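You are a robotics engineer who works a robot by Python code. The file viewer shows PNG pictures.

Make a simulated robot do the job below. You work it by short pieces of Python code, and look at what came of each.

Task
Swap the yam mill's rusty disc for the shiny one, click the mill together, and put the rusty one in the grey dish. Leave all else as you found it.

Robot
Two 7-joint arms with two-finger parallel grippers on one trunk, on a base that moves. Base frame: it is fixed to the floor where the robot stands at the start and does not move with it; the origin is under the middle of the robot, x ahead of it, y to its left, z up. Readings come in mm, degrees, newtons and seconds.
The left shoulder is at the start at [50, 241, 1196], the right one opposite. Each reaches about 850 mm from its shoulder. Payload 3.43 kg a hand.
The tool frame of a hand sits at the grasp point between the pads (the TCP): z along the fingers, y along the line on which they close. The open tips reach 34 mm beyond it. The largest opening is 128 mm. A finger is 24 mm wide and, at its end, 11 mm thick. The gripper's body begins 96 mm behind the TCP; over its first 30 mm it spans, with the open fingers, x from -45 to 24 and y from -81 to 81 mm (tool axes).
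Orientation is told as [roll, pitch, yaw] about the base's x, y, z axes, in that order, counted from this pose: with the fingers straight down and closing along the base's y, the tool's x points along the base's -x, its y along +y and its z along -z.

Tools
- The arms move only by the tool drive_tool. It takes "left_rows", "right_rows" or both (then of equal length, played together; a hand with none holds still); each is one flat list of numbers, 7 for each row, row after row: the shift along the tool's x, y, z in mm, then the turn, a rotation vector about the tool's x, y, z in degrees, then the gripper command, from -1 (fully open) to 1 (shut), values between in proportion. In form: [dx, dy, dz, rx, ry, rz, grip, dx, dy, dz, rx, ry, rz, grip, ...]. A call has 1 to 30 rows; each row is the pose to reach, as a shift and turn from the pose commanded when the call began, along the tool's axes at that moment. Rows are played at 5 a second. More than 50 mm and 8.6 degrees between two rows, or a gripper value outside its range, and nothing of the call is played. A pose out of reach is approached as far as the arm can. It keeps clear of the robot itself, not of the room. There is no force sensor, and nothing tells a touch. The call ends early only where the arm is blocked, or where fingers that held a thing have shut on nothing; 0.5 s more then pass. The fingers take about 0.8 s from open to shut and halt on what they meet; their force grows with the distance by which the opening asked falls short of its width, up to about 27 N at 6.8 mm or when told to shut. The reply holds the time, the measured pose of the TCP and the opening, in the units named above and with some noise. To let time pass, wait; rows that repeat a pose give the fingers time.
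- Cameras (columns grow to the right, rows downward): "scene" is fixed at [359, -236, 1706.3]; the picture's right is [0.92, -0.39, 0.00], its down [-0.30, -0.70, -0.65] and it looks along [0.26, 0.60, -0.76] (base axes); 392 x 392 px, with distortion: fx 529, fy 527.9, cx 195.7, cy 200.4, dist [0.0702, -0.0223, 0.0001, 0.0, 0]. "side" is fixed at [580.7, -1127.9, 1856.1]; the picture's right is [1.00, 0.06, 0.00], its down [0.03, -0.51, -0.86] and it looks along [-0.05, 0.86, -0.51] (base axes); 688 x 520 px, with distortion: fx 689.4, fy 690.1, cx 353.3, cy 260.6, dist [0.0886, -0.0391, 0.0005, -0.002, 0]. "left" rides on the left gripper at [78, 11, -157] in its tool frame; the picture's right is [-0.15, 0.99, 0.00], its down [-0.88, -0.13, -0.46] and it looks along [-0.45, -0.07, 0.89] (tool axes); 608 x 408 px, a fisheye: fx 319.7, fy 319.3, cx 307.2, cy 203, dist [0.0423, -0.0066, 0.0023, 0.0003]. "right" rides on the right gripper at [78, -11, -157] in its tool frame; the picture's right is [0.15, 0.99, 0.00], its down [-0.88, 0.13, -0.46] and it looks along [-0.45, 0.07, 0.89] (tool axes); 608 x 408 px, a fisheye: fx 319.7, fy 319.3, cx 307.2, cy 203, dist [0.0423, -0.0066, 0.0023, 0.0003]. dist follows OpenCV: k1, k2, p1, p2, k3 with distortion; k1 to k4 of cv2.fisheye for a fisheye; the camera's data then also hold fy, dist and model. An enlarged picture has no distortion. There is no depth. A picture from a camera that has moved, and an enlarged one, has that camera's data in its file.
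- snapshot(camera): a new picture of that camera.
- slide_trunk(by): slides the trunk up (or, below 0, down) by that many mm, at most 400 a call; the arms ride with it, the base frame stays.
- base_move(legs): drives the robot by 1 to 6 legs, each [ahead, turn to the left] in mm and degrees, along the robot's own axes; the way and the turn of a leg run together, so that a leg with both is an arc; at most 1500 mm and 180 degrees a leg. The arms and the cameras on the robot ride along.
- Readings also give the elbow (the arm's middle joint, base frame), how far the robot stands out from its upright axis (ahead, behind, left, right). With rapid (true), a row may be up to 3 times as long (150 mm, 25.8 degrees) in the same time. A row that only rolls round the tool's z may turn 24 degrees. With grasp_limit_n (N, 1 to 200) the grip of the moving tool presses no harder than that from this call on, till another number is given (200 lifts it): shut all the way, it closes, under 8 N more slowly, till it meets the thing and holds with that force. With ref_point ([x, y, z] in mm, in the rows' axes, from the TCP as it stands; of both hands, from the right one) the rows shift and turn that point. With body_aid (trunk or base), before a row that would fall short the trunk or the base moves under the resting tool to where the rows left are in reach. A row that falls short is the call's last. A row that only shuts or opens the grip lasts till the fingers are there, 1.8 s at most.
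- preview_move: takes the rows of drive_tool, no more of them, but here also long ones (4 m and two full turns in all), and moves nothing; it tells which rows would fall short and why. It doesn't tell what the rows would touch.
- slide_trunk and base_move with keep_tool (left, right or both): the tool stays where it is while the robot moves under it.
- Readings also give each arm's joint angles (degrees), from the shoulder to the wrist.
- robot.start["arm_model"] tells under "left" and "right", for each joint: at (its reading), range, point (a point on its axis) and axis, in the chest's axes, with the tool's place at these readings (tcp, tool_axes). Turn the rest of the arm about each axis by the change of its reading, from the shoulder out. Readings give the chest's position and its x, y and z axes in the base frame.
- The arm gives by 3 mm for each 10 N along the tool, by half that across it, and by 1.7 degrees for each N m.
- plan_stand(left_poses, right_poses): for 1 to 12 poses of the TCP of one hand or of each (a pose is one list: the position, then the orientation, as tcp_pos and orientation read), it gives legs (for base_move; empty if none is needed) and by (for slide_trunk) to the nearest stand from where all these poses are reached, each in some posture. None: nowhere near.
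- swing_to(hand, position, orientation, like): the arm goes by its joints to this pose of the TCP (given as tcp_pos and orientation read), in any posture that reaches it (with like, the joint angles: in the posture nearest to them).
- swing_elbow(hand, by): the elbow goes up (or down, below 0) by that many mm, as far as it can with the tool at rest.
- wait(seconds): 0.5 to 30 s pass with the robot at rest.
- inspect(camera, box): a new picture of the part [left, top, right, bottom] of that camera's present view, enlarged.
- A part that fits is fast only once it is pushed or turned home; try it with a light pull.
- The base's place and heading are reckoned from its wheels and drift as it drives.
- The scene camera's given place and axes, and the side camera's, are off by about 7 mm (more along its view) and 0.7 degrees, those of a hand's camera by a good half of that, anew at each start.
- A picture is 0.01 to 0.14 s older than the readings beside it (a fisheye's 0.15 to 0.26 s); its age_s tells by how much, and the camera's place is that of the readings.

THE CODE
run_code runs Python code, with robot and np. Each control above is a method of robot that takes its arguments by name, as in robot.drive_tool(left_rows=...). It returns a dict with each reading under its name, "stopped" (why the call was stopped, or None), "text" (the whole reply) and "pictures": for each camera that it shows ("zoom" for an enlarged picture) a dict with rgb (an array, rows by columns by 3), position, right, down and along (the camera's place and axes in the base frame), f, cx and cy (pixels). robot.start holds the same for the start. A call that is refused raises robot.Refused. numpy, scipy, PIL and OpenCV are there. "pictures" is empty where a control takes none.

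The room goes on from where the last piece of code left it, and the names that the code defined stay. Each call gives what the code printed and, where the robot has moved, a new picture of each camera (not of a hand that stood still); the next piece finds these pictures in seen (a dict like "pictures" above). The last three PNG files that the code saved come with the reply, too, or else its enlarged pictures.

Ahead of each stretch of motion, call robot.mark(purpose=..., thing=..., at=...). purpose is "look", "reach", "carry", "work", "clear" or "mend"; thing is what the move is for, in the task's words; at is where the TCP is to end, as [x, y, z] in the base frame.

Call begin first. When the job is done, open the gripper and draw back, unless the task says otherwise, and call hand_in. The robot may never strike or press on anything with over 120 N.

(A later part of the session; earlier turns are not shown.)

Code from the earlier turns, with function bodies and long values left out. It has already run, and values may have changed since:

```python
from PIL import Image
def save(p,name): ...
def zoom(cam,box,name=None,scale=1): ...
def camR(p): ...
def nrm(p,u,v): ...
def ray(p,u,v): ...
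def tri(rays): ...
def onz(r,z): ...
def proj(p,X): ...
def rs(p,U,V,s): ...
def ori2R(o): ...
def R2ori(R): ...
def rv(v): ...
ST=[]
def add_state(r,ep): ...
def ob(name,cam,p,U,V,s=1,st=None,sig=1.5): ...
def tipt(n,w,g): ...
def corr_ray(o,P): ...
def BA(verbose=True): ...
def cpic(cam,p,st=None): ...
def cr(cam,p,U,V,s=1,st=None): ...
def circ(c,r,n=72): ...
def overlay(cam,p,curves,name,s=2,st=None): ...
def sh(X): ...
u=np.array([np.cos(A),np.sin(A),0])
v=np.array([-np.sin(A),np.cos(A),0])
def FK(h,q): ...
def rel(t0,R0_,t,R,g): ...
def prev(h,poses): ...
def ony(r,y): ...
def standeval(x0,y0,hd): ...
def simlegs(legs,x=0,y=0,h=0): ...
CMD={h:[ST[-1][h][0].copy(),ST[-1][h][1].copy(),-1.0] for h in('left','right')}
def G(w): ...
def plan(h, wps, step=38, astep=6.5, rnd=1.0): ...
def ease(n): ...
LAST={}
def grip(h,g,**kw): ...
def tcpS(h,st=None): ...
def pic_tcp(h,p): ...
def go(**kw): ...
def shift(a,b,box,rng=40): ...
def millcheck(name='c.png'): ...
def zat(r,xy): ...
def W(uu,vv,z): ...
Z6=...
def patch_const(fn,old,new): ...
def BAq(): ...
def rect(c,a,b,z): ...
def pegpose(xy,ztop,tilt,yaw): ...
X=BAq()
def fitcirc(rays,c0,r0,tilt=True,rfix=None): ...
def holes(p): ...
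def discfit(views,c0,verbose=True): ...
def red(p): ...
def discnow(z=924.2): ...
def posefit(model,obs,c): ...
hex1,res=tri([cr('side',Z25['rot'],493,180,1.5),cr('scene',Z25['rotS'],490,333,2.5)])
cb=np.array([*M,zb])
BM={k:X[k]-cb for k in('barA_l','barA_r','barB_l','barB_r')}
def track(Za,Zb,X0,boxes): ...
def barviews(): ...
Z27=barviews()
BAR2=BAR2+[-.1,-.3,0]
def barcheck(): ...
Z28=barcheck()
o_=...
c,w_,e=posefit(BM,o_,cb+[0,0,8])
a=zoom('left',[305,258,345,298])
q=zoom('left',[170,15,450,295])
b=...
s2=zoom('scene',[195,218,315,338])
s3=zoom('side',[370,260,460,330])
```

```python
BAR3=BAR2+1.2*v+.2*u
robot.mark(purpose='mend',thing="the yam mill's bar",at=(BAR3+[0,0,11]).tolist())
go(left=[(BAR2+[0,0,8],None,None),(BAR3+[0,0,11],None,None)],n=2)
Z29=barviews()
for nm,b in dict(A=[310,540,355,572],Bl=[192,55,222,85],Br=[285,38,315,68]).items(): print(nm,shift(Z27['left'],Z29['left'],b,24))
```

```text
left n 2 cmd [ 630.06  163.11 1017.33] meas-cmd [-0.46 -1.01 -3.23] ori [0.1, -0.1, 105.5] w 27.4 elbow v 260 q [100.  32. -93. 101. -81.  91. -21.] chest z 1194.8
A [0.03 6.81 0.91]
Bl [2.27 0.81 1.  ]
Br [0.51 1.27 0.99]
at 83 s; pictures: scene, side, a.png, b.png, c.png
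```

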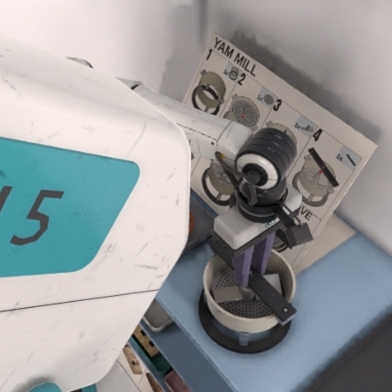

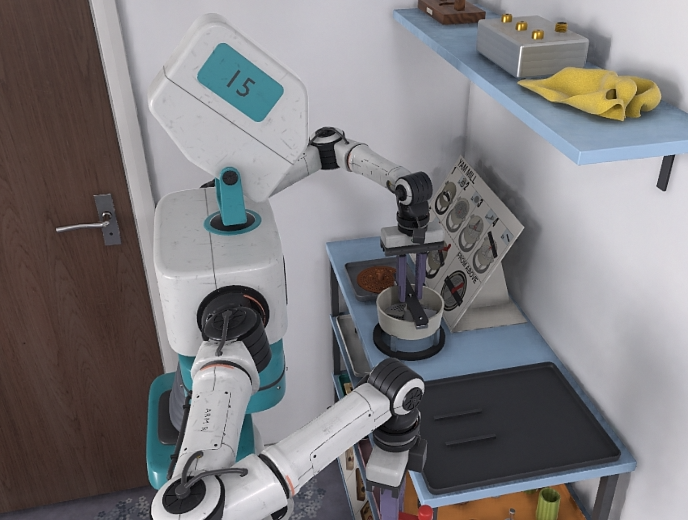

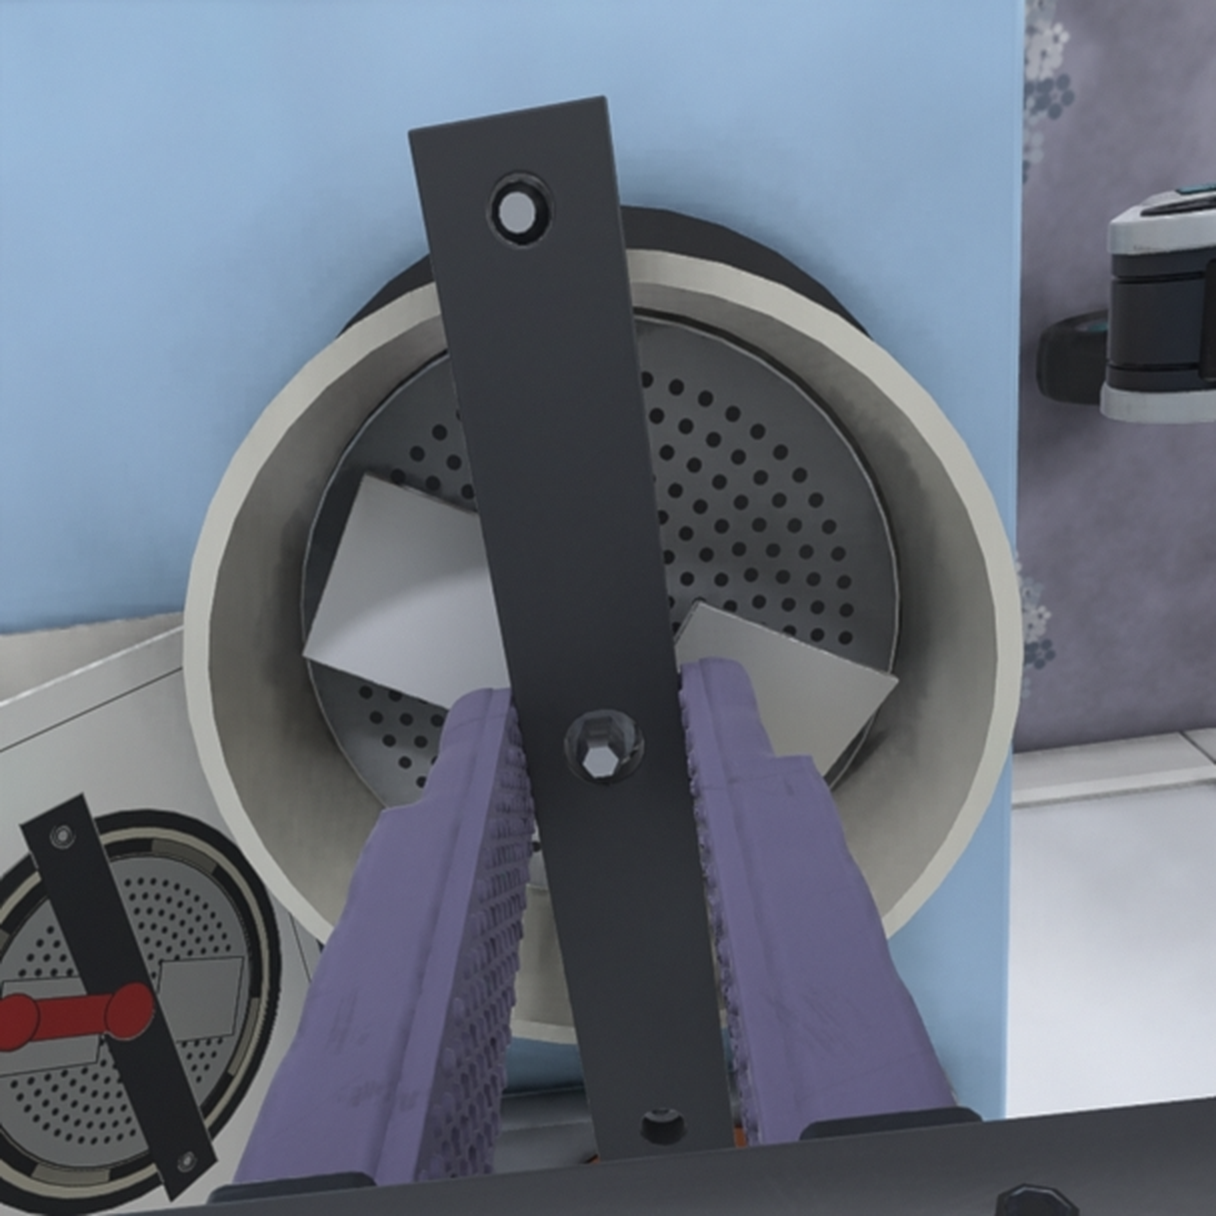

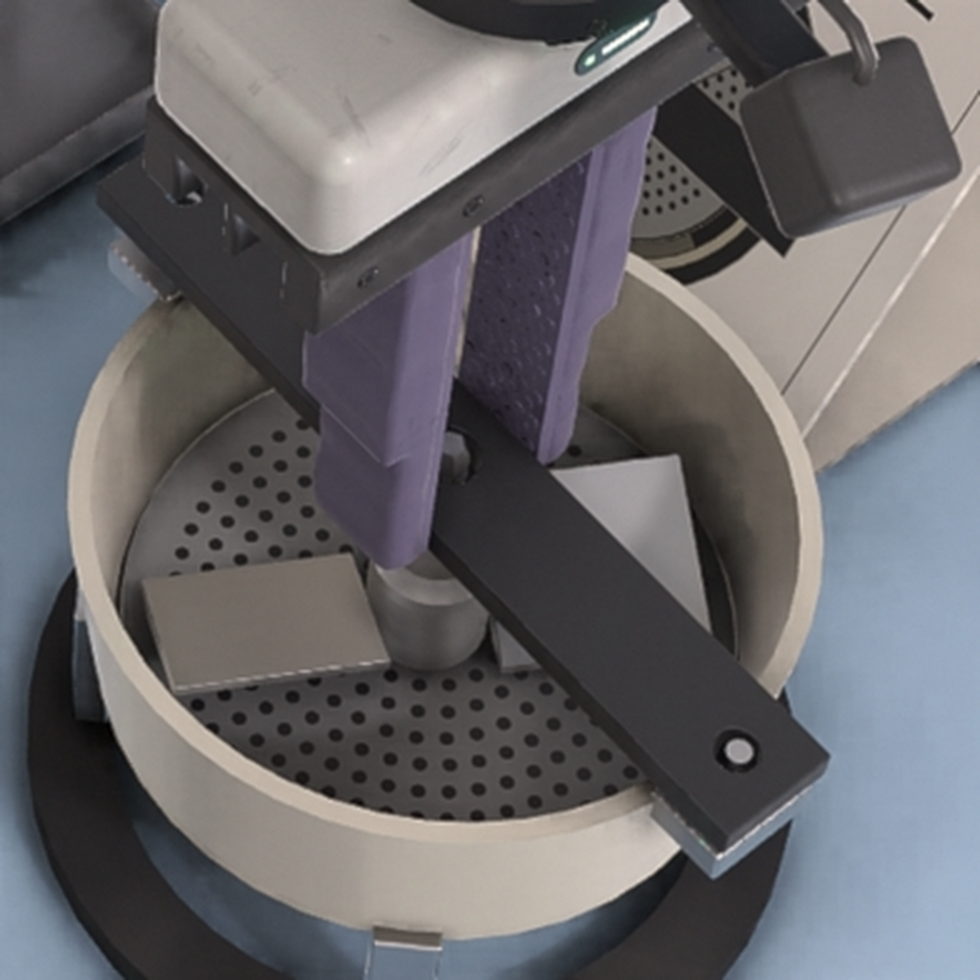

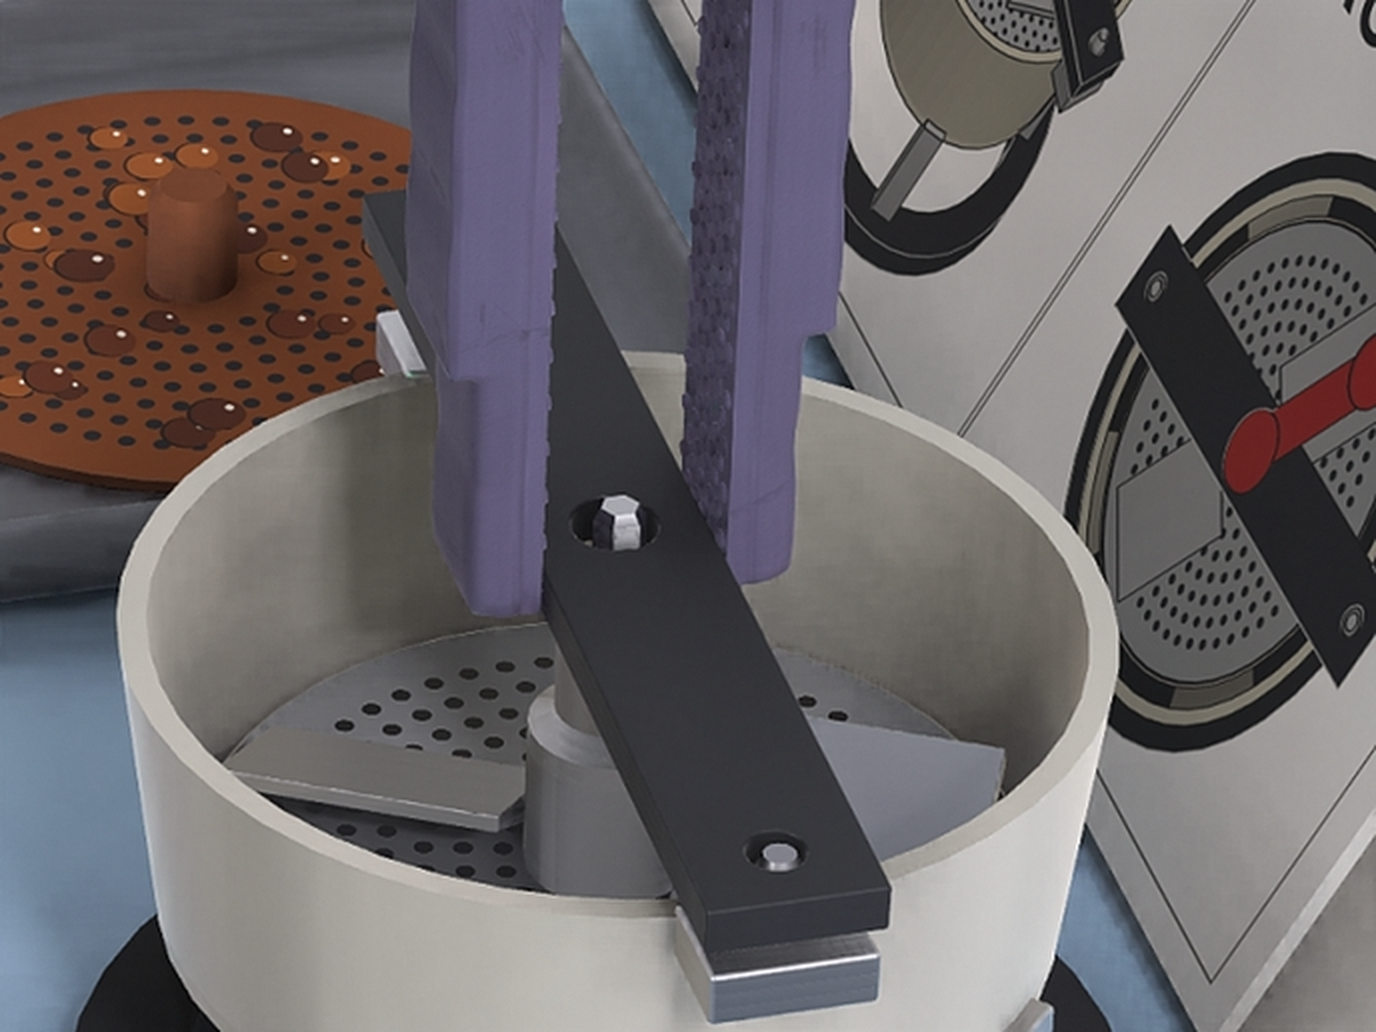

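```python
def barfit(Z,side,scene):
    o_=[(k,cr('side',Z['side'],*q,2)) for k,q in side.items()]+[(k,cr('scene',Z['scene'],*q,2.5)) for k,q in scene.items()]
    c,w_,e=posefit(BM,o_,cb+[0,0,8]); print('centre',c,'turn',w_,'rms',round(e,2))
    for k,n in(('A','pinA'),('B','pinB')): print(k,'hole bottom - pin top (u,v,z)',sh((c+rv(w_)@(BM[k]-[0,0,7]))-X[n]))
    print('C hole bottom - step',sh(c+rv(w_)@[0,0,-7]-hex1+[0,0,10.3])); return c,w_
c,w_=barfit(Z29,dict(barA_l=(363,195),barB_l=(706,912),barB_r=(890,885),B=(776,851),C=(614,526)),dict(barA_l=(96,183),barB_l=(724,834),barB_r=(830,755),B=(735,749)))
print('rotor moved',shift(Z27['side'],Z29['side'],[225,385,275,420],8),shift(Z27['scene'],Z29['scene'],[55,222,150,280],8))
```

```text
centre [630.38 160.59 986.52] turn [2.37 0.64 0.26] rms 0.2
A hole bottom - pin top (u,v,z) [-1.21  0.55  0.45]
B hole bottom - pin top (u,v,z) [-0.48  0.7  -6.54]
C hole bottom - step [-0.98 -0.14  0.2 ]
rotor moved [-0.24 -0.01  0.99] [-0.02  0.03  1.  ]
at 83 s; pictures: none, as the robot has not moved
```

```python
print('before the first press:'); barfit(Z27,dict(barA_l=(371,198),barB_l=(715,873),barB_r=(900,846),B=(785,814),C=(623,507)),dict(barA_l=(100,178),barB_l=(733,816),barB_r=(839,736),B=(744,731)))
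piv=c+rv(w_)@[0,0,-7]; Q=rv(-(w_-[.1,-.0,.1])); t_meas=ST[-1]['left'][0]
dp=(piv+Q@(t_meas-piv))-t_meas+.8*u+0.0*v+[0,0,1.2]; print(dp)
robot.mark(purpose='mend',thing="the yam mill's bar",at=(CMD['left'][0]+dp).tolist())
go(left=[(CMD['left'][0]+dp,Q@CMD['left'][1],None)],n=3)
Z30=barviews()
```

```text
before the first press:
centre [631.55 160.81 989.81] turn [ 0.37 -0.21  0.11] rms 0.35
A hole bottom - pin top (u,v,z) [0.21 0.25 0.65]
B hole bottom - pin top (u,v,z) [ 0.53  0.25 -0.16]
C hole bottom - step [ 0.24 -0.52  3.49]
[0.39 1.59 1.11]
left n 3 cmd [ 630.45  164.7  1018.44] meas-cmd [-0.25 -1.2   0.36] ori [0.1, 2.5, 105.2] w 27.4 elbow v 267 q [100.  34. -92. 102. -80.  90. -22.] chest z 1195.3
at 84 s; pictures: scene, left, side, a.png, b.png, c.png
```

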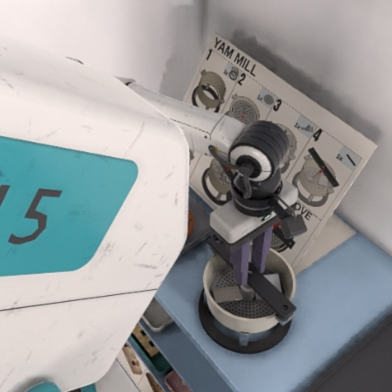

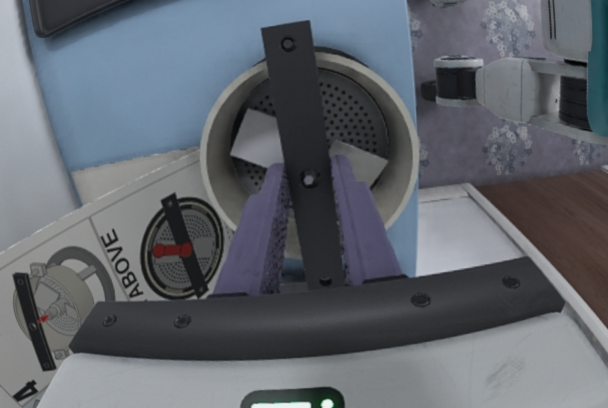

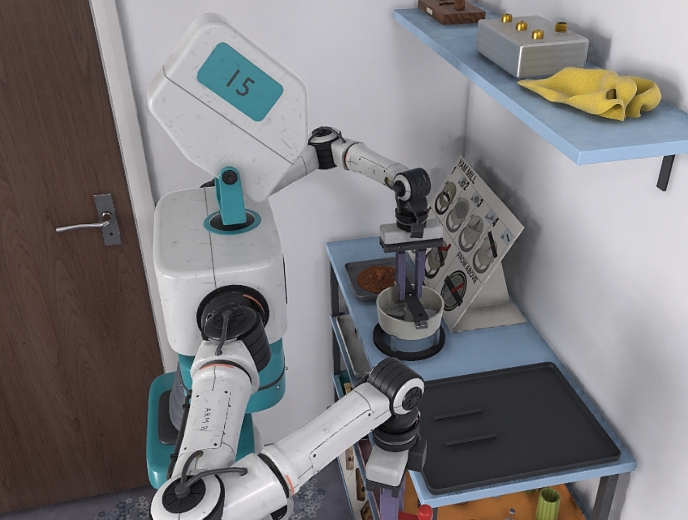

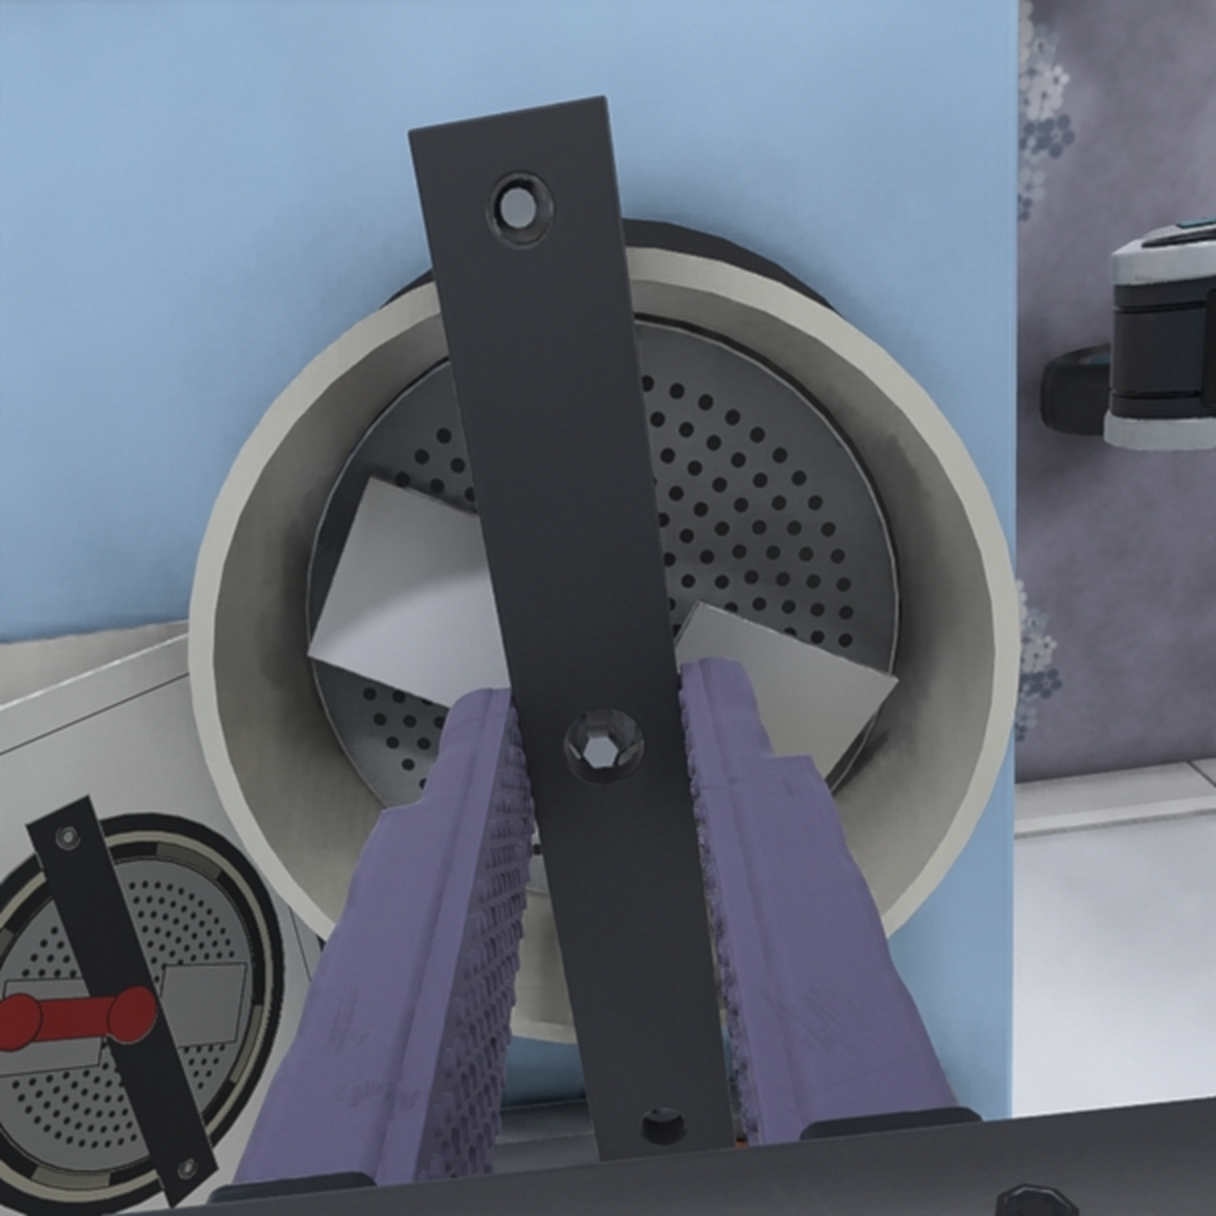

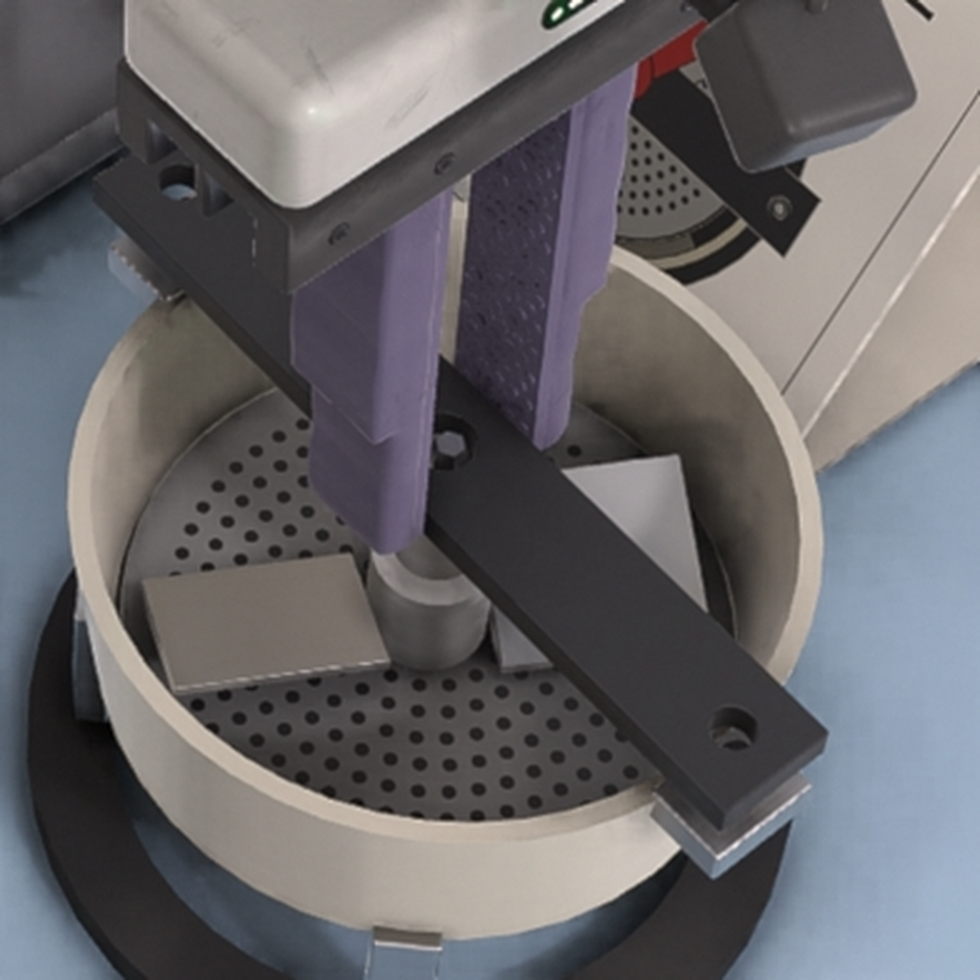

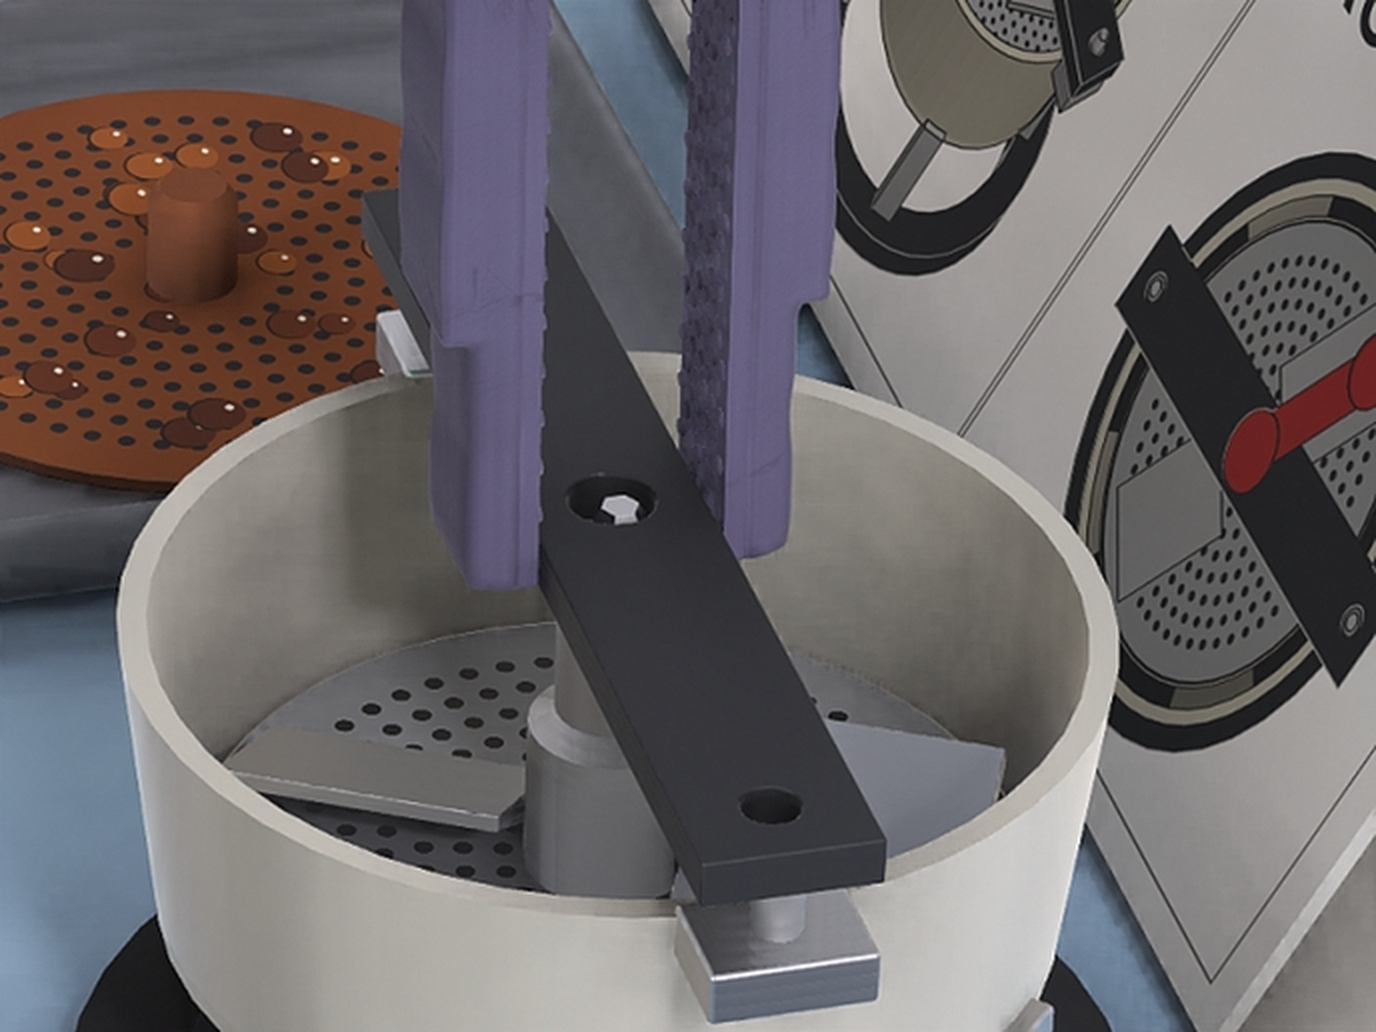

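```python
c30,w30=barfit(Z30,dict(barA_l=(362,193),barB_l=(701,865),barB_r=(886,838),B=(771,806),C=(611,500)),dict(barA_l=(93,178),barB_l=(722,814),barB_r=(829,734),B=(733,728)))
def bartrack():
    Z={'scene':zoom('scene',[195,218,315,338]),'side':zoom('side',[370,260,460,330])}
    X0=c30+rv(w30)@BM['barB_r']; rr=[]
    for cam,box in dict(side=[418,398,448,436],scene=[308,272,338,303]).items():
        s=shift(Z30[cam],Z[cam],box,45); qa=cpic(cam,Z[cam]); rr.append(ray(qa,*(proj(qa,X0)[0]+s[:2])))
    x,e=tri(rr); cc=c30+x-X0; off=sh(cc-[0,0,7]-hex1+[0,0,10.3]); print('hole - step',off,'res',e[0].round(2),'chest',LAST['r']['chest position']); return off,e[0]
off,_=bartrack()
robot.mark(purpose='mend',thing="the yam mill's bar",at=(CMD['left'][0]-[0,0,13]).tolist())
go(left=[(CMD['left'][0]-.7*off[0]*u-.7*(off[1]+.1)*v-[0,0,off[2]-1.0],None,None)],n=3)
off,_=bartrack(); Z31=barviews()
```

```text
centre [629.81 161.57 990.42] turn [ 0.22 -0.53 -0.08] rms 0.25
A hole bottom - pin top (u,v,z) [-0.96  1.42  0.93]
B hole bottom - pin top (u,v,z) [-1.18  1.42  0.78]
C hole bottom - step [-1.2   0.66  4.1 ]
hole - step [-1.27  0.65  4.1 ] res 0.0 chest [233.6, -68.6, 1195.3]
left n 3 cmd [ 631.45  164.43 1015.35] meas-cmd [-0.25 -1.43 -1.55] ori [0.1, 2.4, 105.1] w 27.4 elbow v 269 q [100.  34. -92. 102. -80.  89. -22.] chest z 1195.3
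hole - step [-0.05 -0.76  1.11] res 0.02 chest [233.8, -68.9, 1195.3]
at 84 s; pictures: scene, left, side, a.png, b.png, c.png
```

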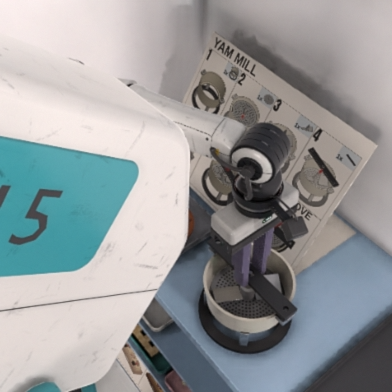

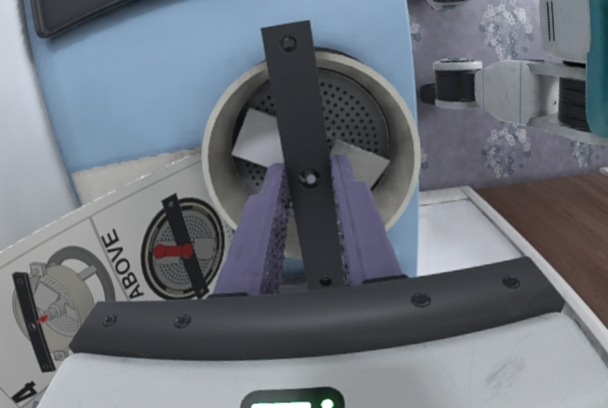

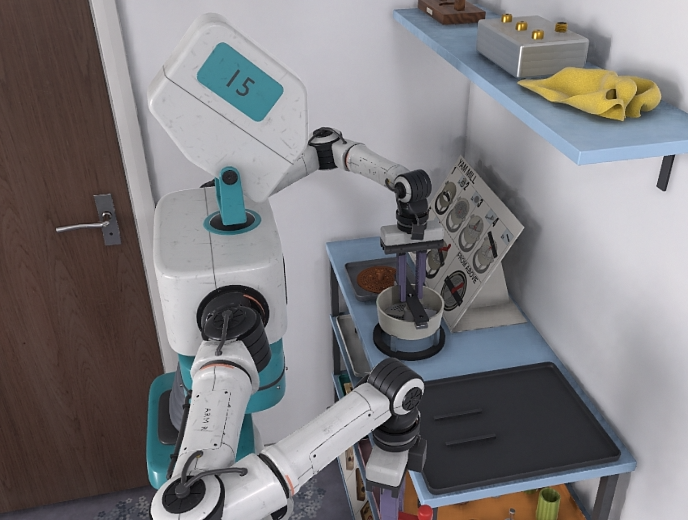

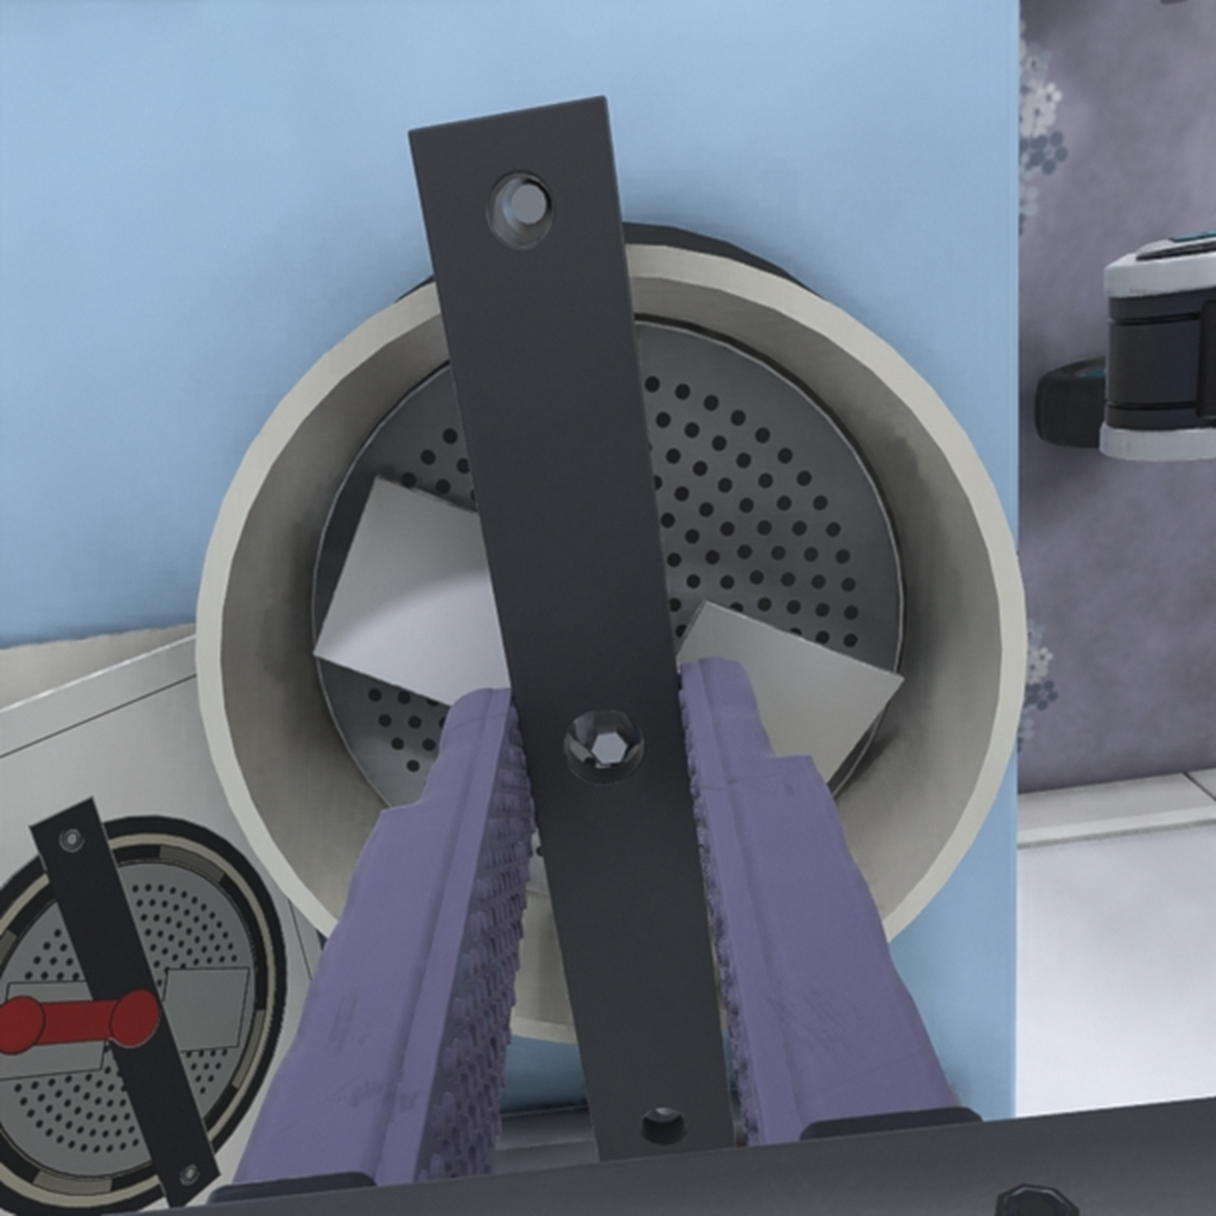

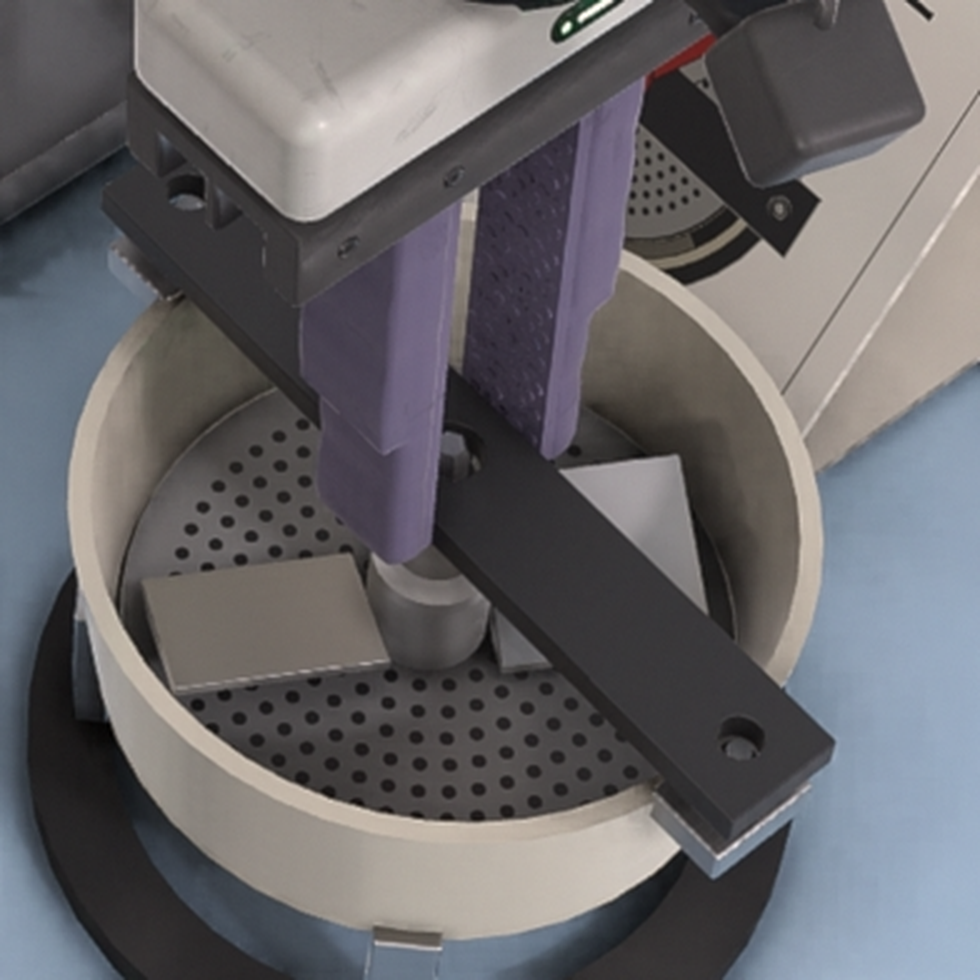

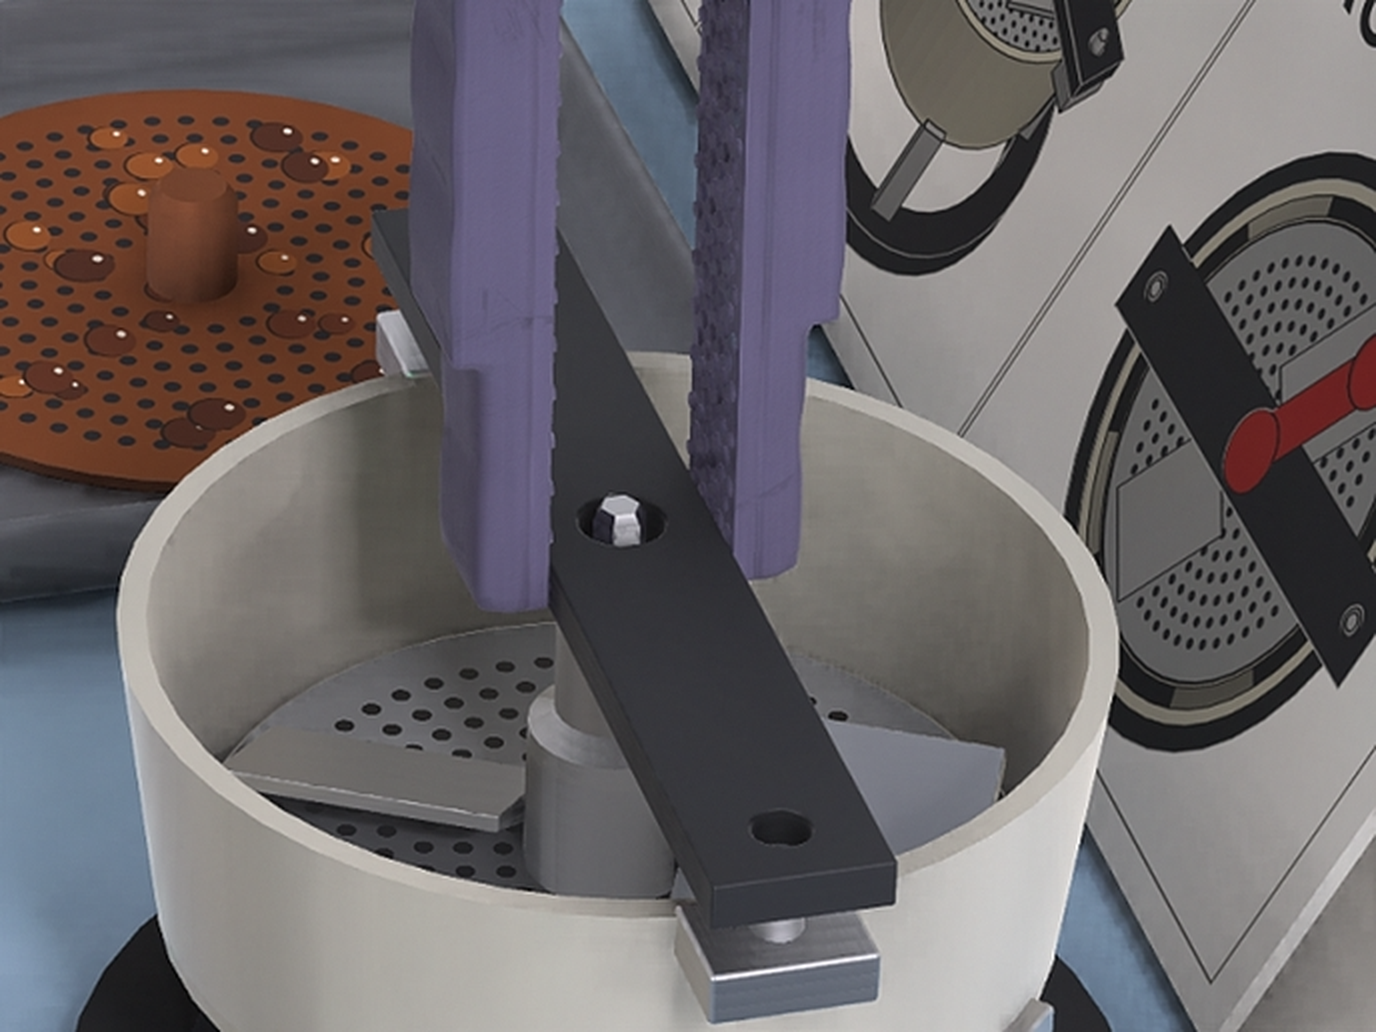

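```python
p0=CMD['left'][0].copy()
go(left=[(p0+.7*v-[0,0,.5],None,None),(p0+.7*v-[0,0,3.3],None,None)],n=4,rnd=.01)
off,e=bartrack()
if off[2]<-1.4 and e<.3:
    dz=977.15-(off[2]+7+hex1[2]-10.3); BAR4=CMD['left'][0]-.5*off[0]*u-.5*(off[1]+.5)*v+[0,0,dz]; print(BAR4)
    go(left=[(BAR4,None,None)],n=4)
    off,e=bartrack()
Z32=barcheck()
```

```text
left n 4 cmd [ 631.26  165.1  1012.05] meas-cmd [-0.16 -0.5   0.45] ori [0.2, 2.4, 105.2] w 27.4 elbow v 264 q [ 99.  34. -92. 102. -81.  89. -22.] chest z 1195.3
hole - step [ 0.27 -0.7  -1.7 ] res 0.02 chest [233.6, -69.1, 1195.3]
[ 631.1   165.16 1004.57]
left n 4 cmd [ 631.1   165.16 1004.57] meas-cmd [-0.7  -2.86  1.03] ori [-0.1, 2.5, 105.2] w 27.4 elbow v 267 q [ 99.  34. -93. 102. -82.  88. -22.] chest z 1195.4
hole - step [-0.12 -1.15 -7.97] res 0.0 chest [235.7, -70.1, 1195.4]
vs first seat, px (0.27 mm): end B [ 0.09 -1.37  0.99] end A [ 1.51 -1.41  0.57] scene B [-0.15 -0.9   1.  ] scene A [ 0.15 -0.89  0.95]
in hand [1.21 1.11 0.99]
at 87 s; pictures: scene, left, side, a.png, b.png, c.png
```

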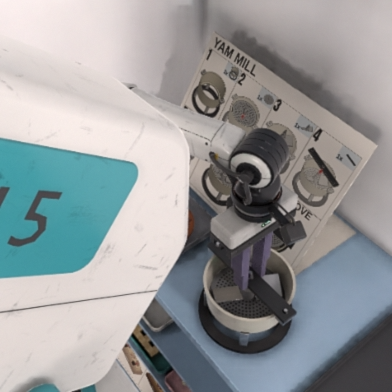

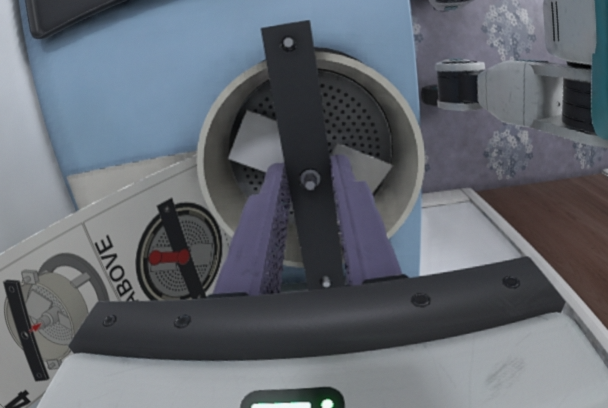

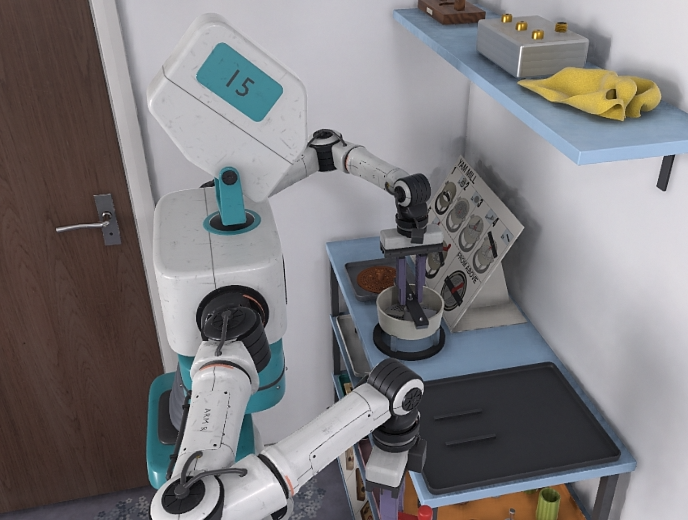

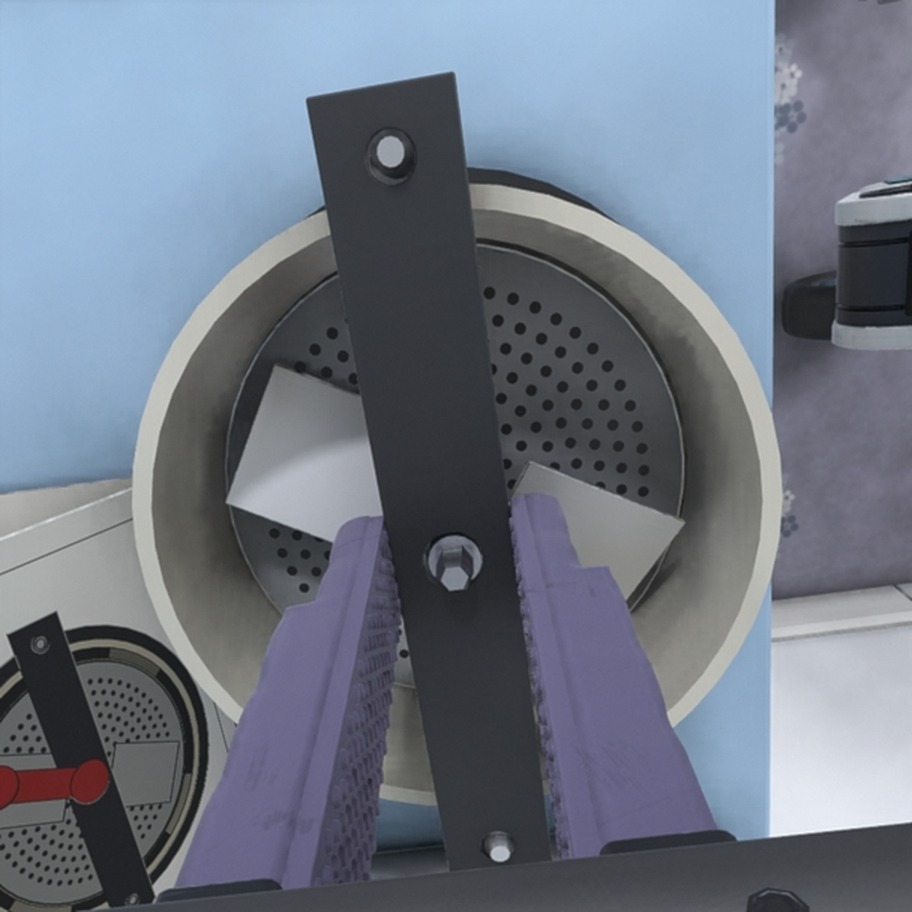

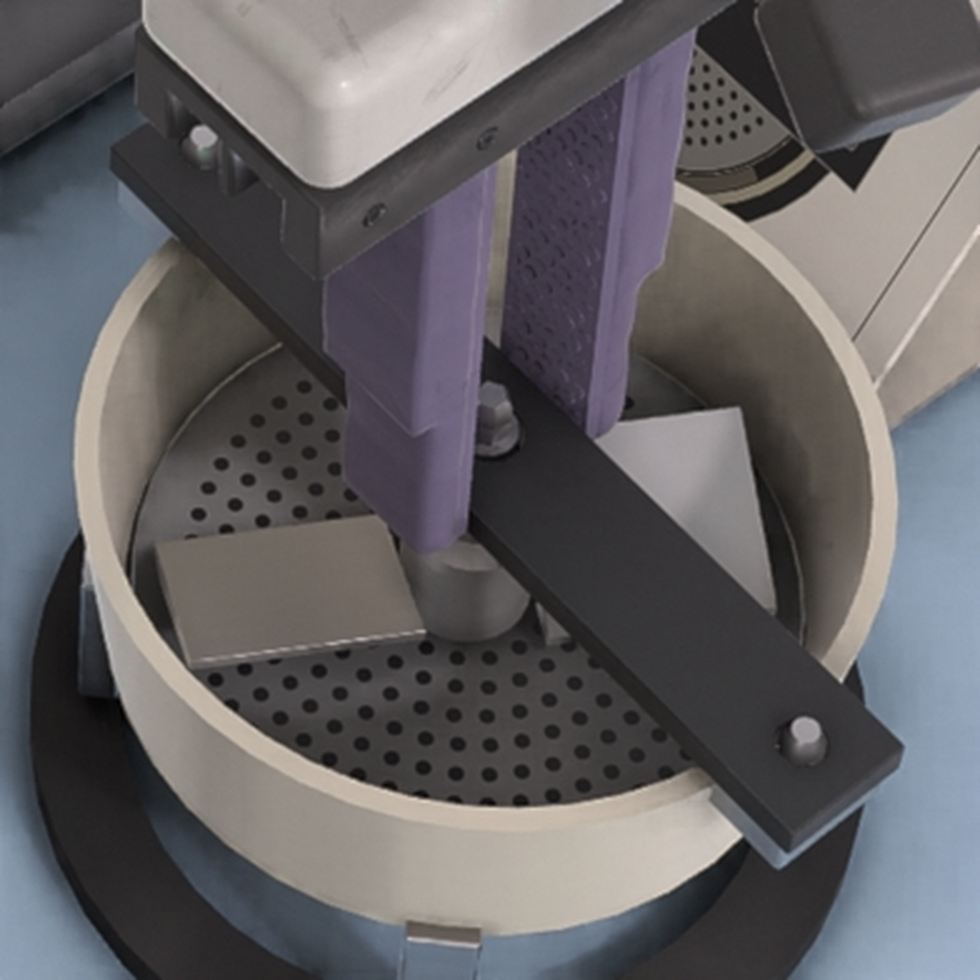

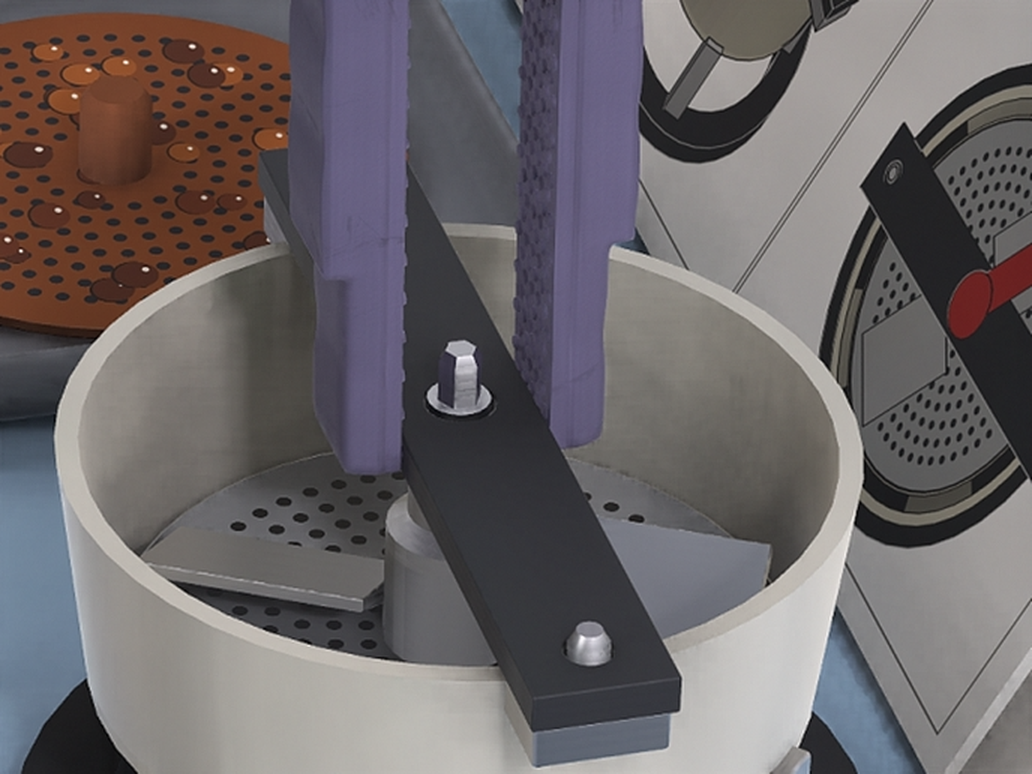

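```python
robot.mark(purpose='work',thing="the yam mill's bar",at=BAR4.tolist())
go(left=[(BAR4-[0,0,6],None,None)],n=4)
Z33=barcheck(); print(LAST['r']['chest position'])
```

```text
left n 4 cmd [631.1  165.16 998.57] meas-cmd [-0.8  -3.06  6.83] ori [-0.1, 2.5, 105.2] w 27.4 elbow v 268 q [ 99.  34. -93. 102. -82.  88. -22.] chest z 1195.9
vs first seat, px (0.27 mm): end B [-0.19  0.7   0.99] end A [ 1.09 -0.21  0.54] scene B [-0.19  0.18  1.  ] scene A [0.07 0.1  0.97]
in hand [1.22 1.15 0.99]
[232.2, -70.5, 1195.9]
at 88 s; pictures: scene, side, a.png, b.png, c.png
```

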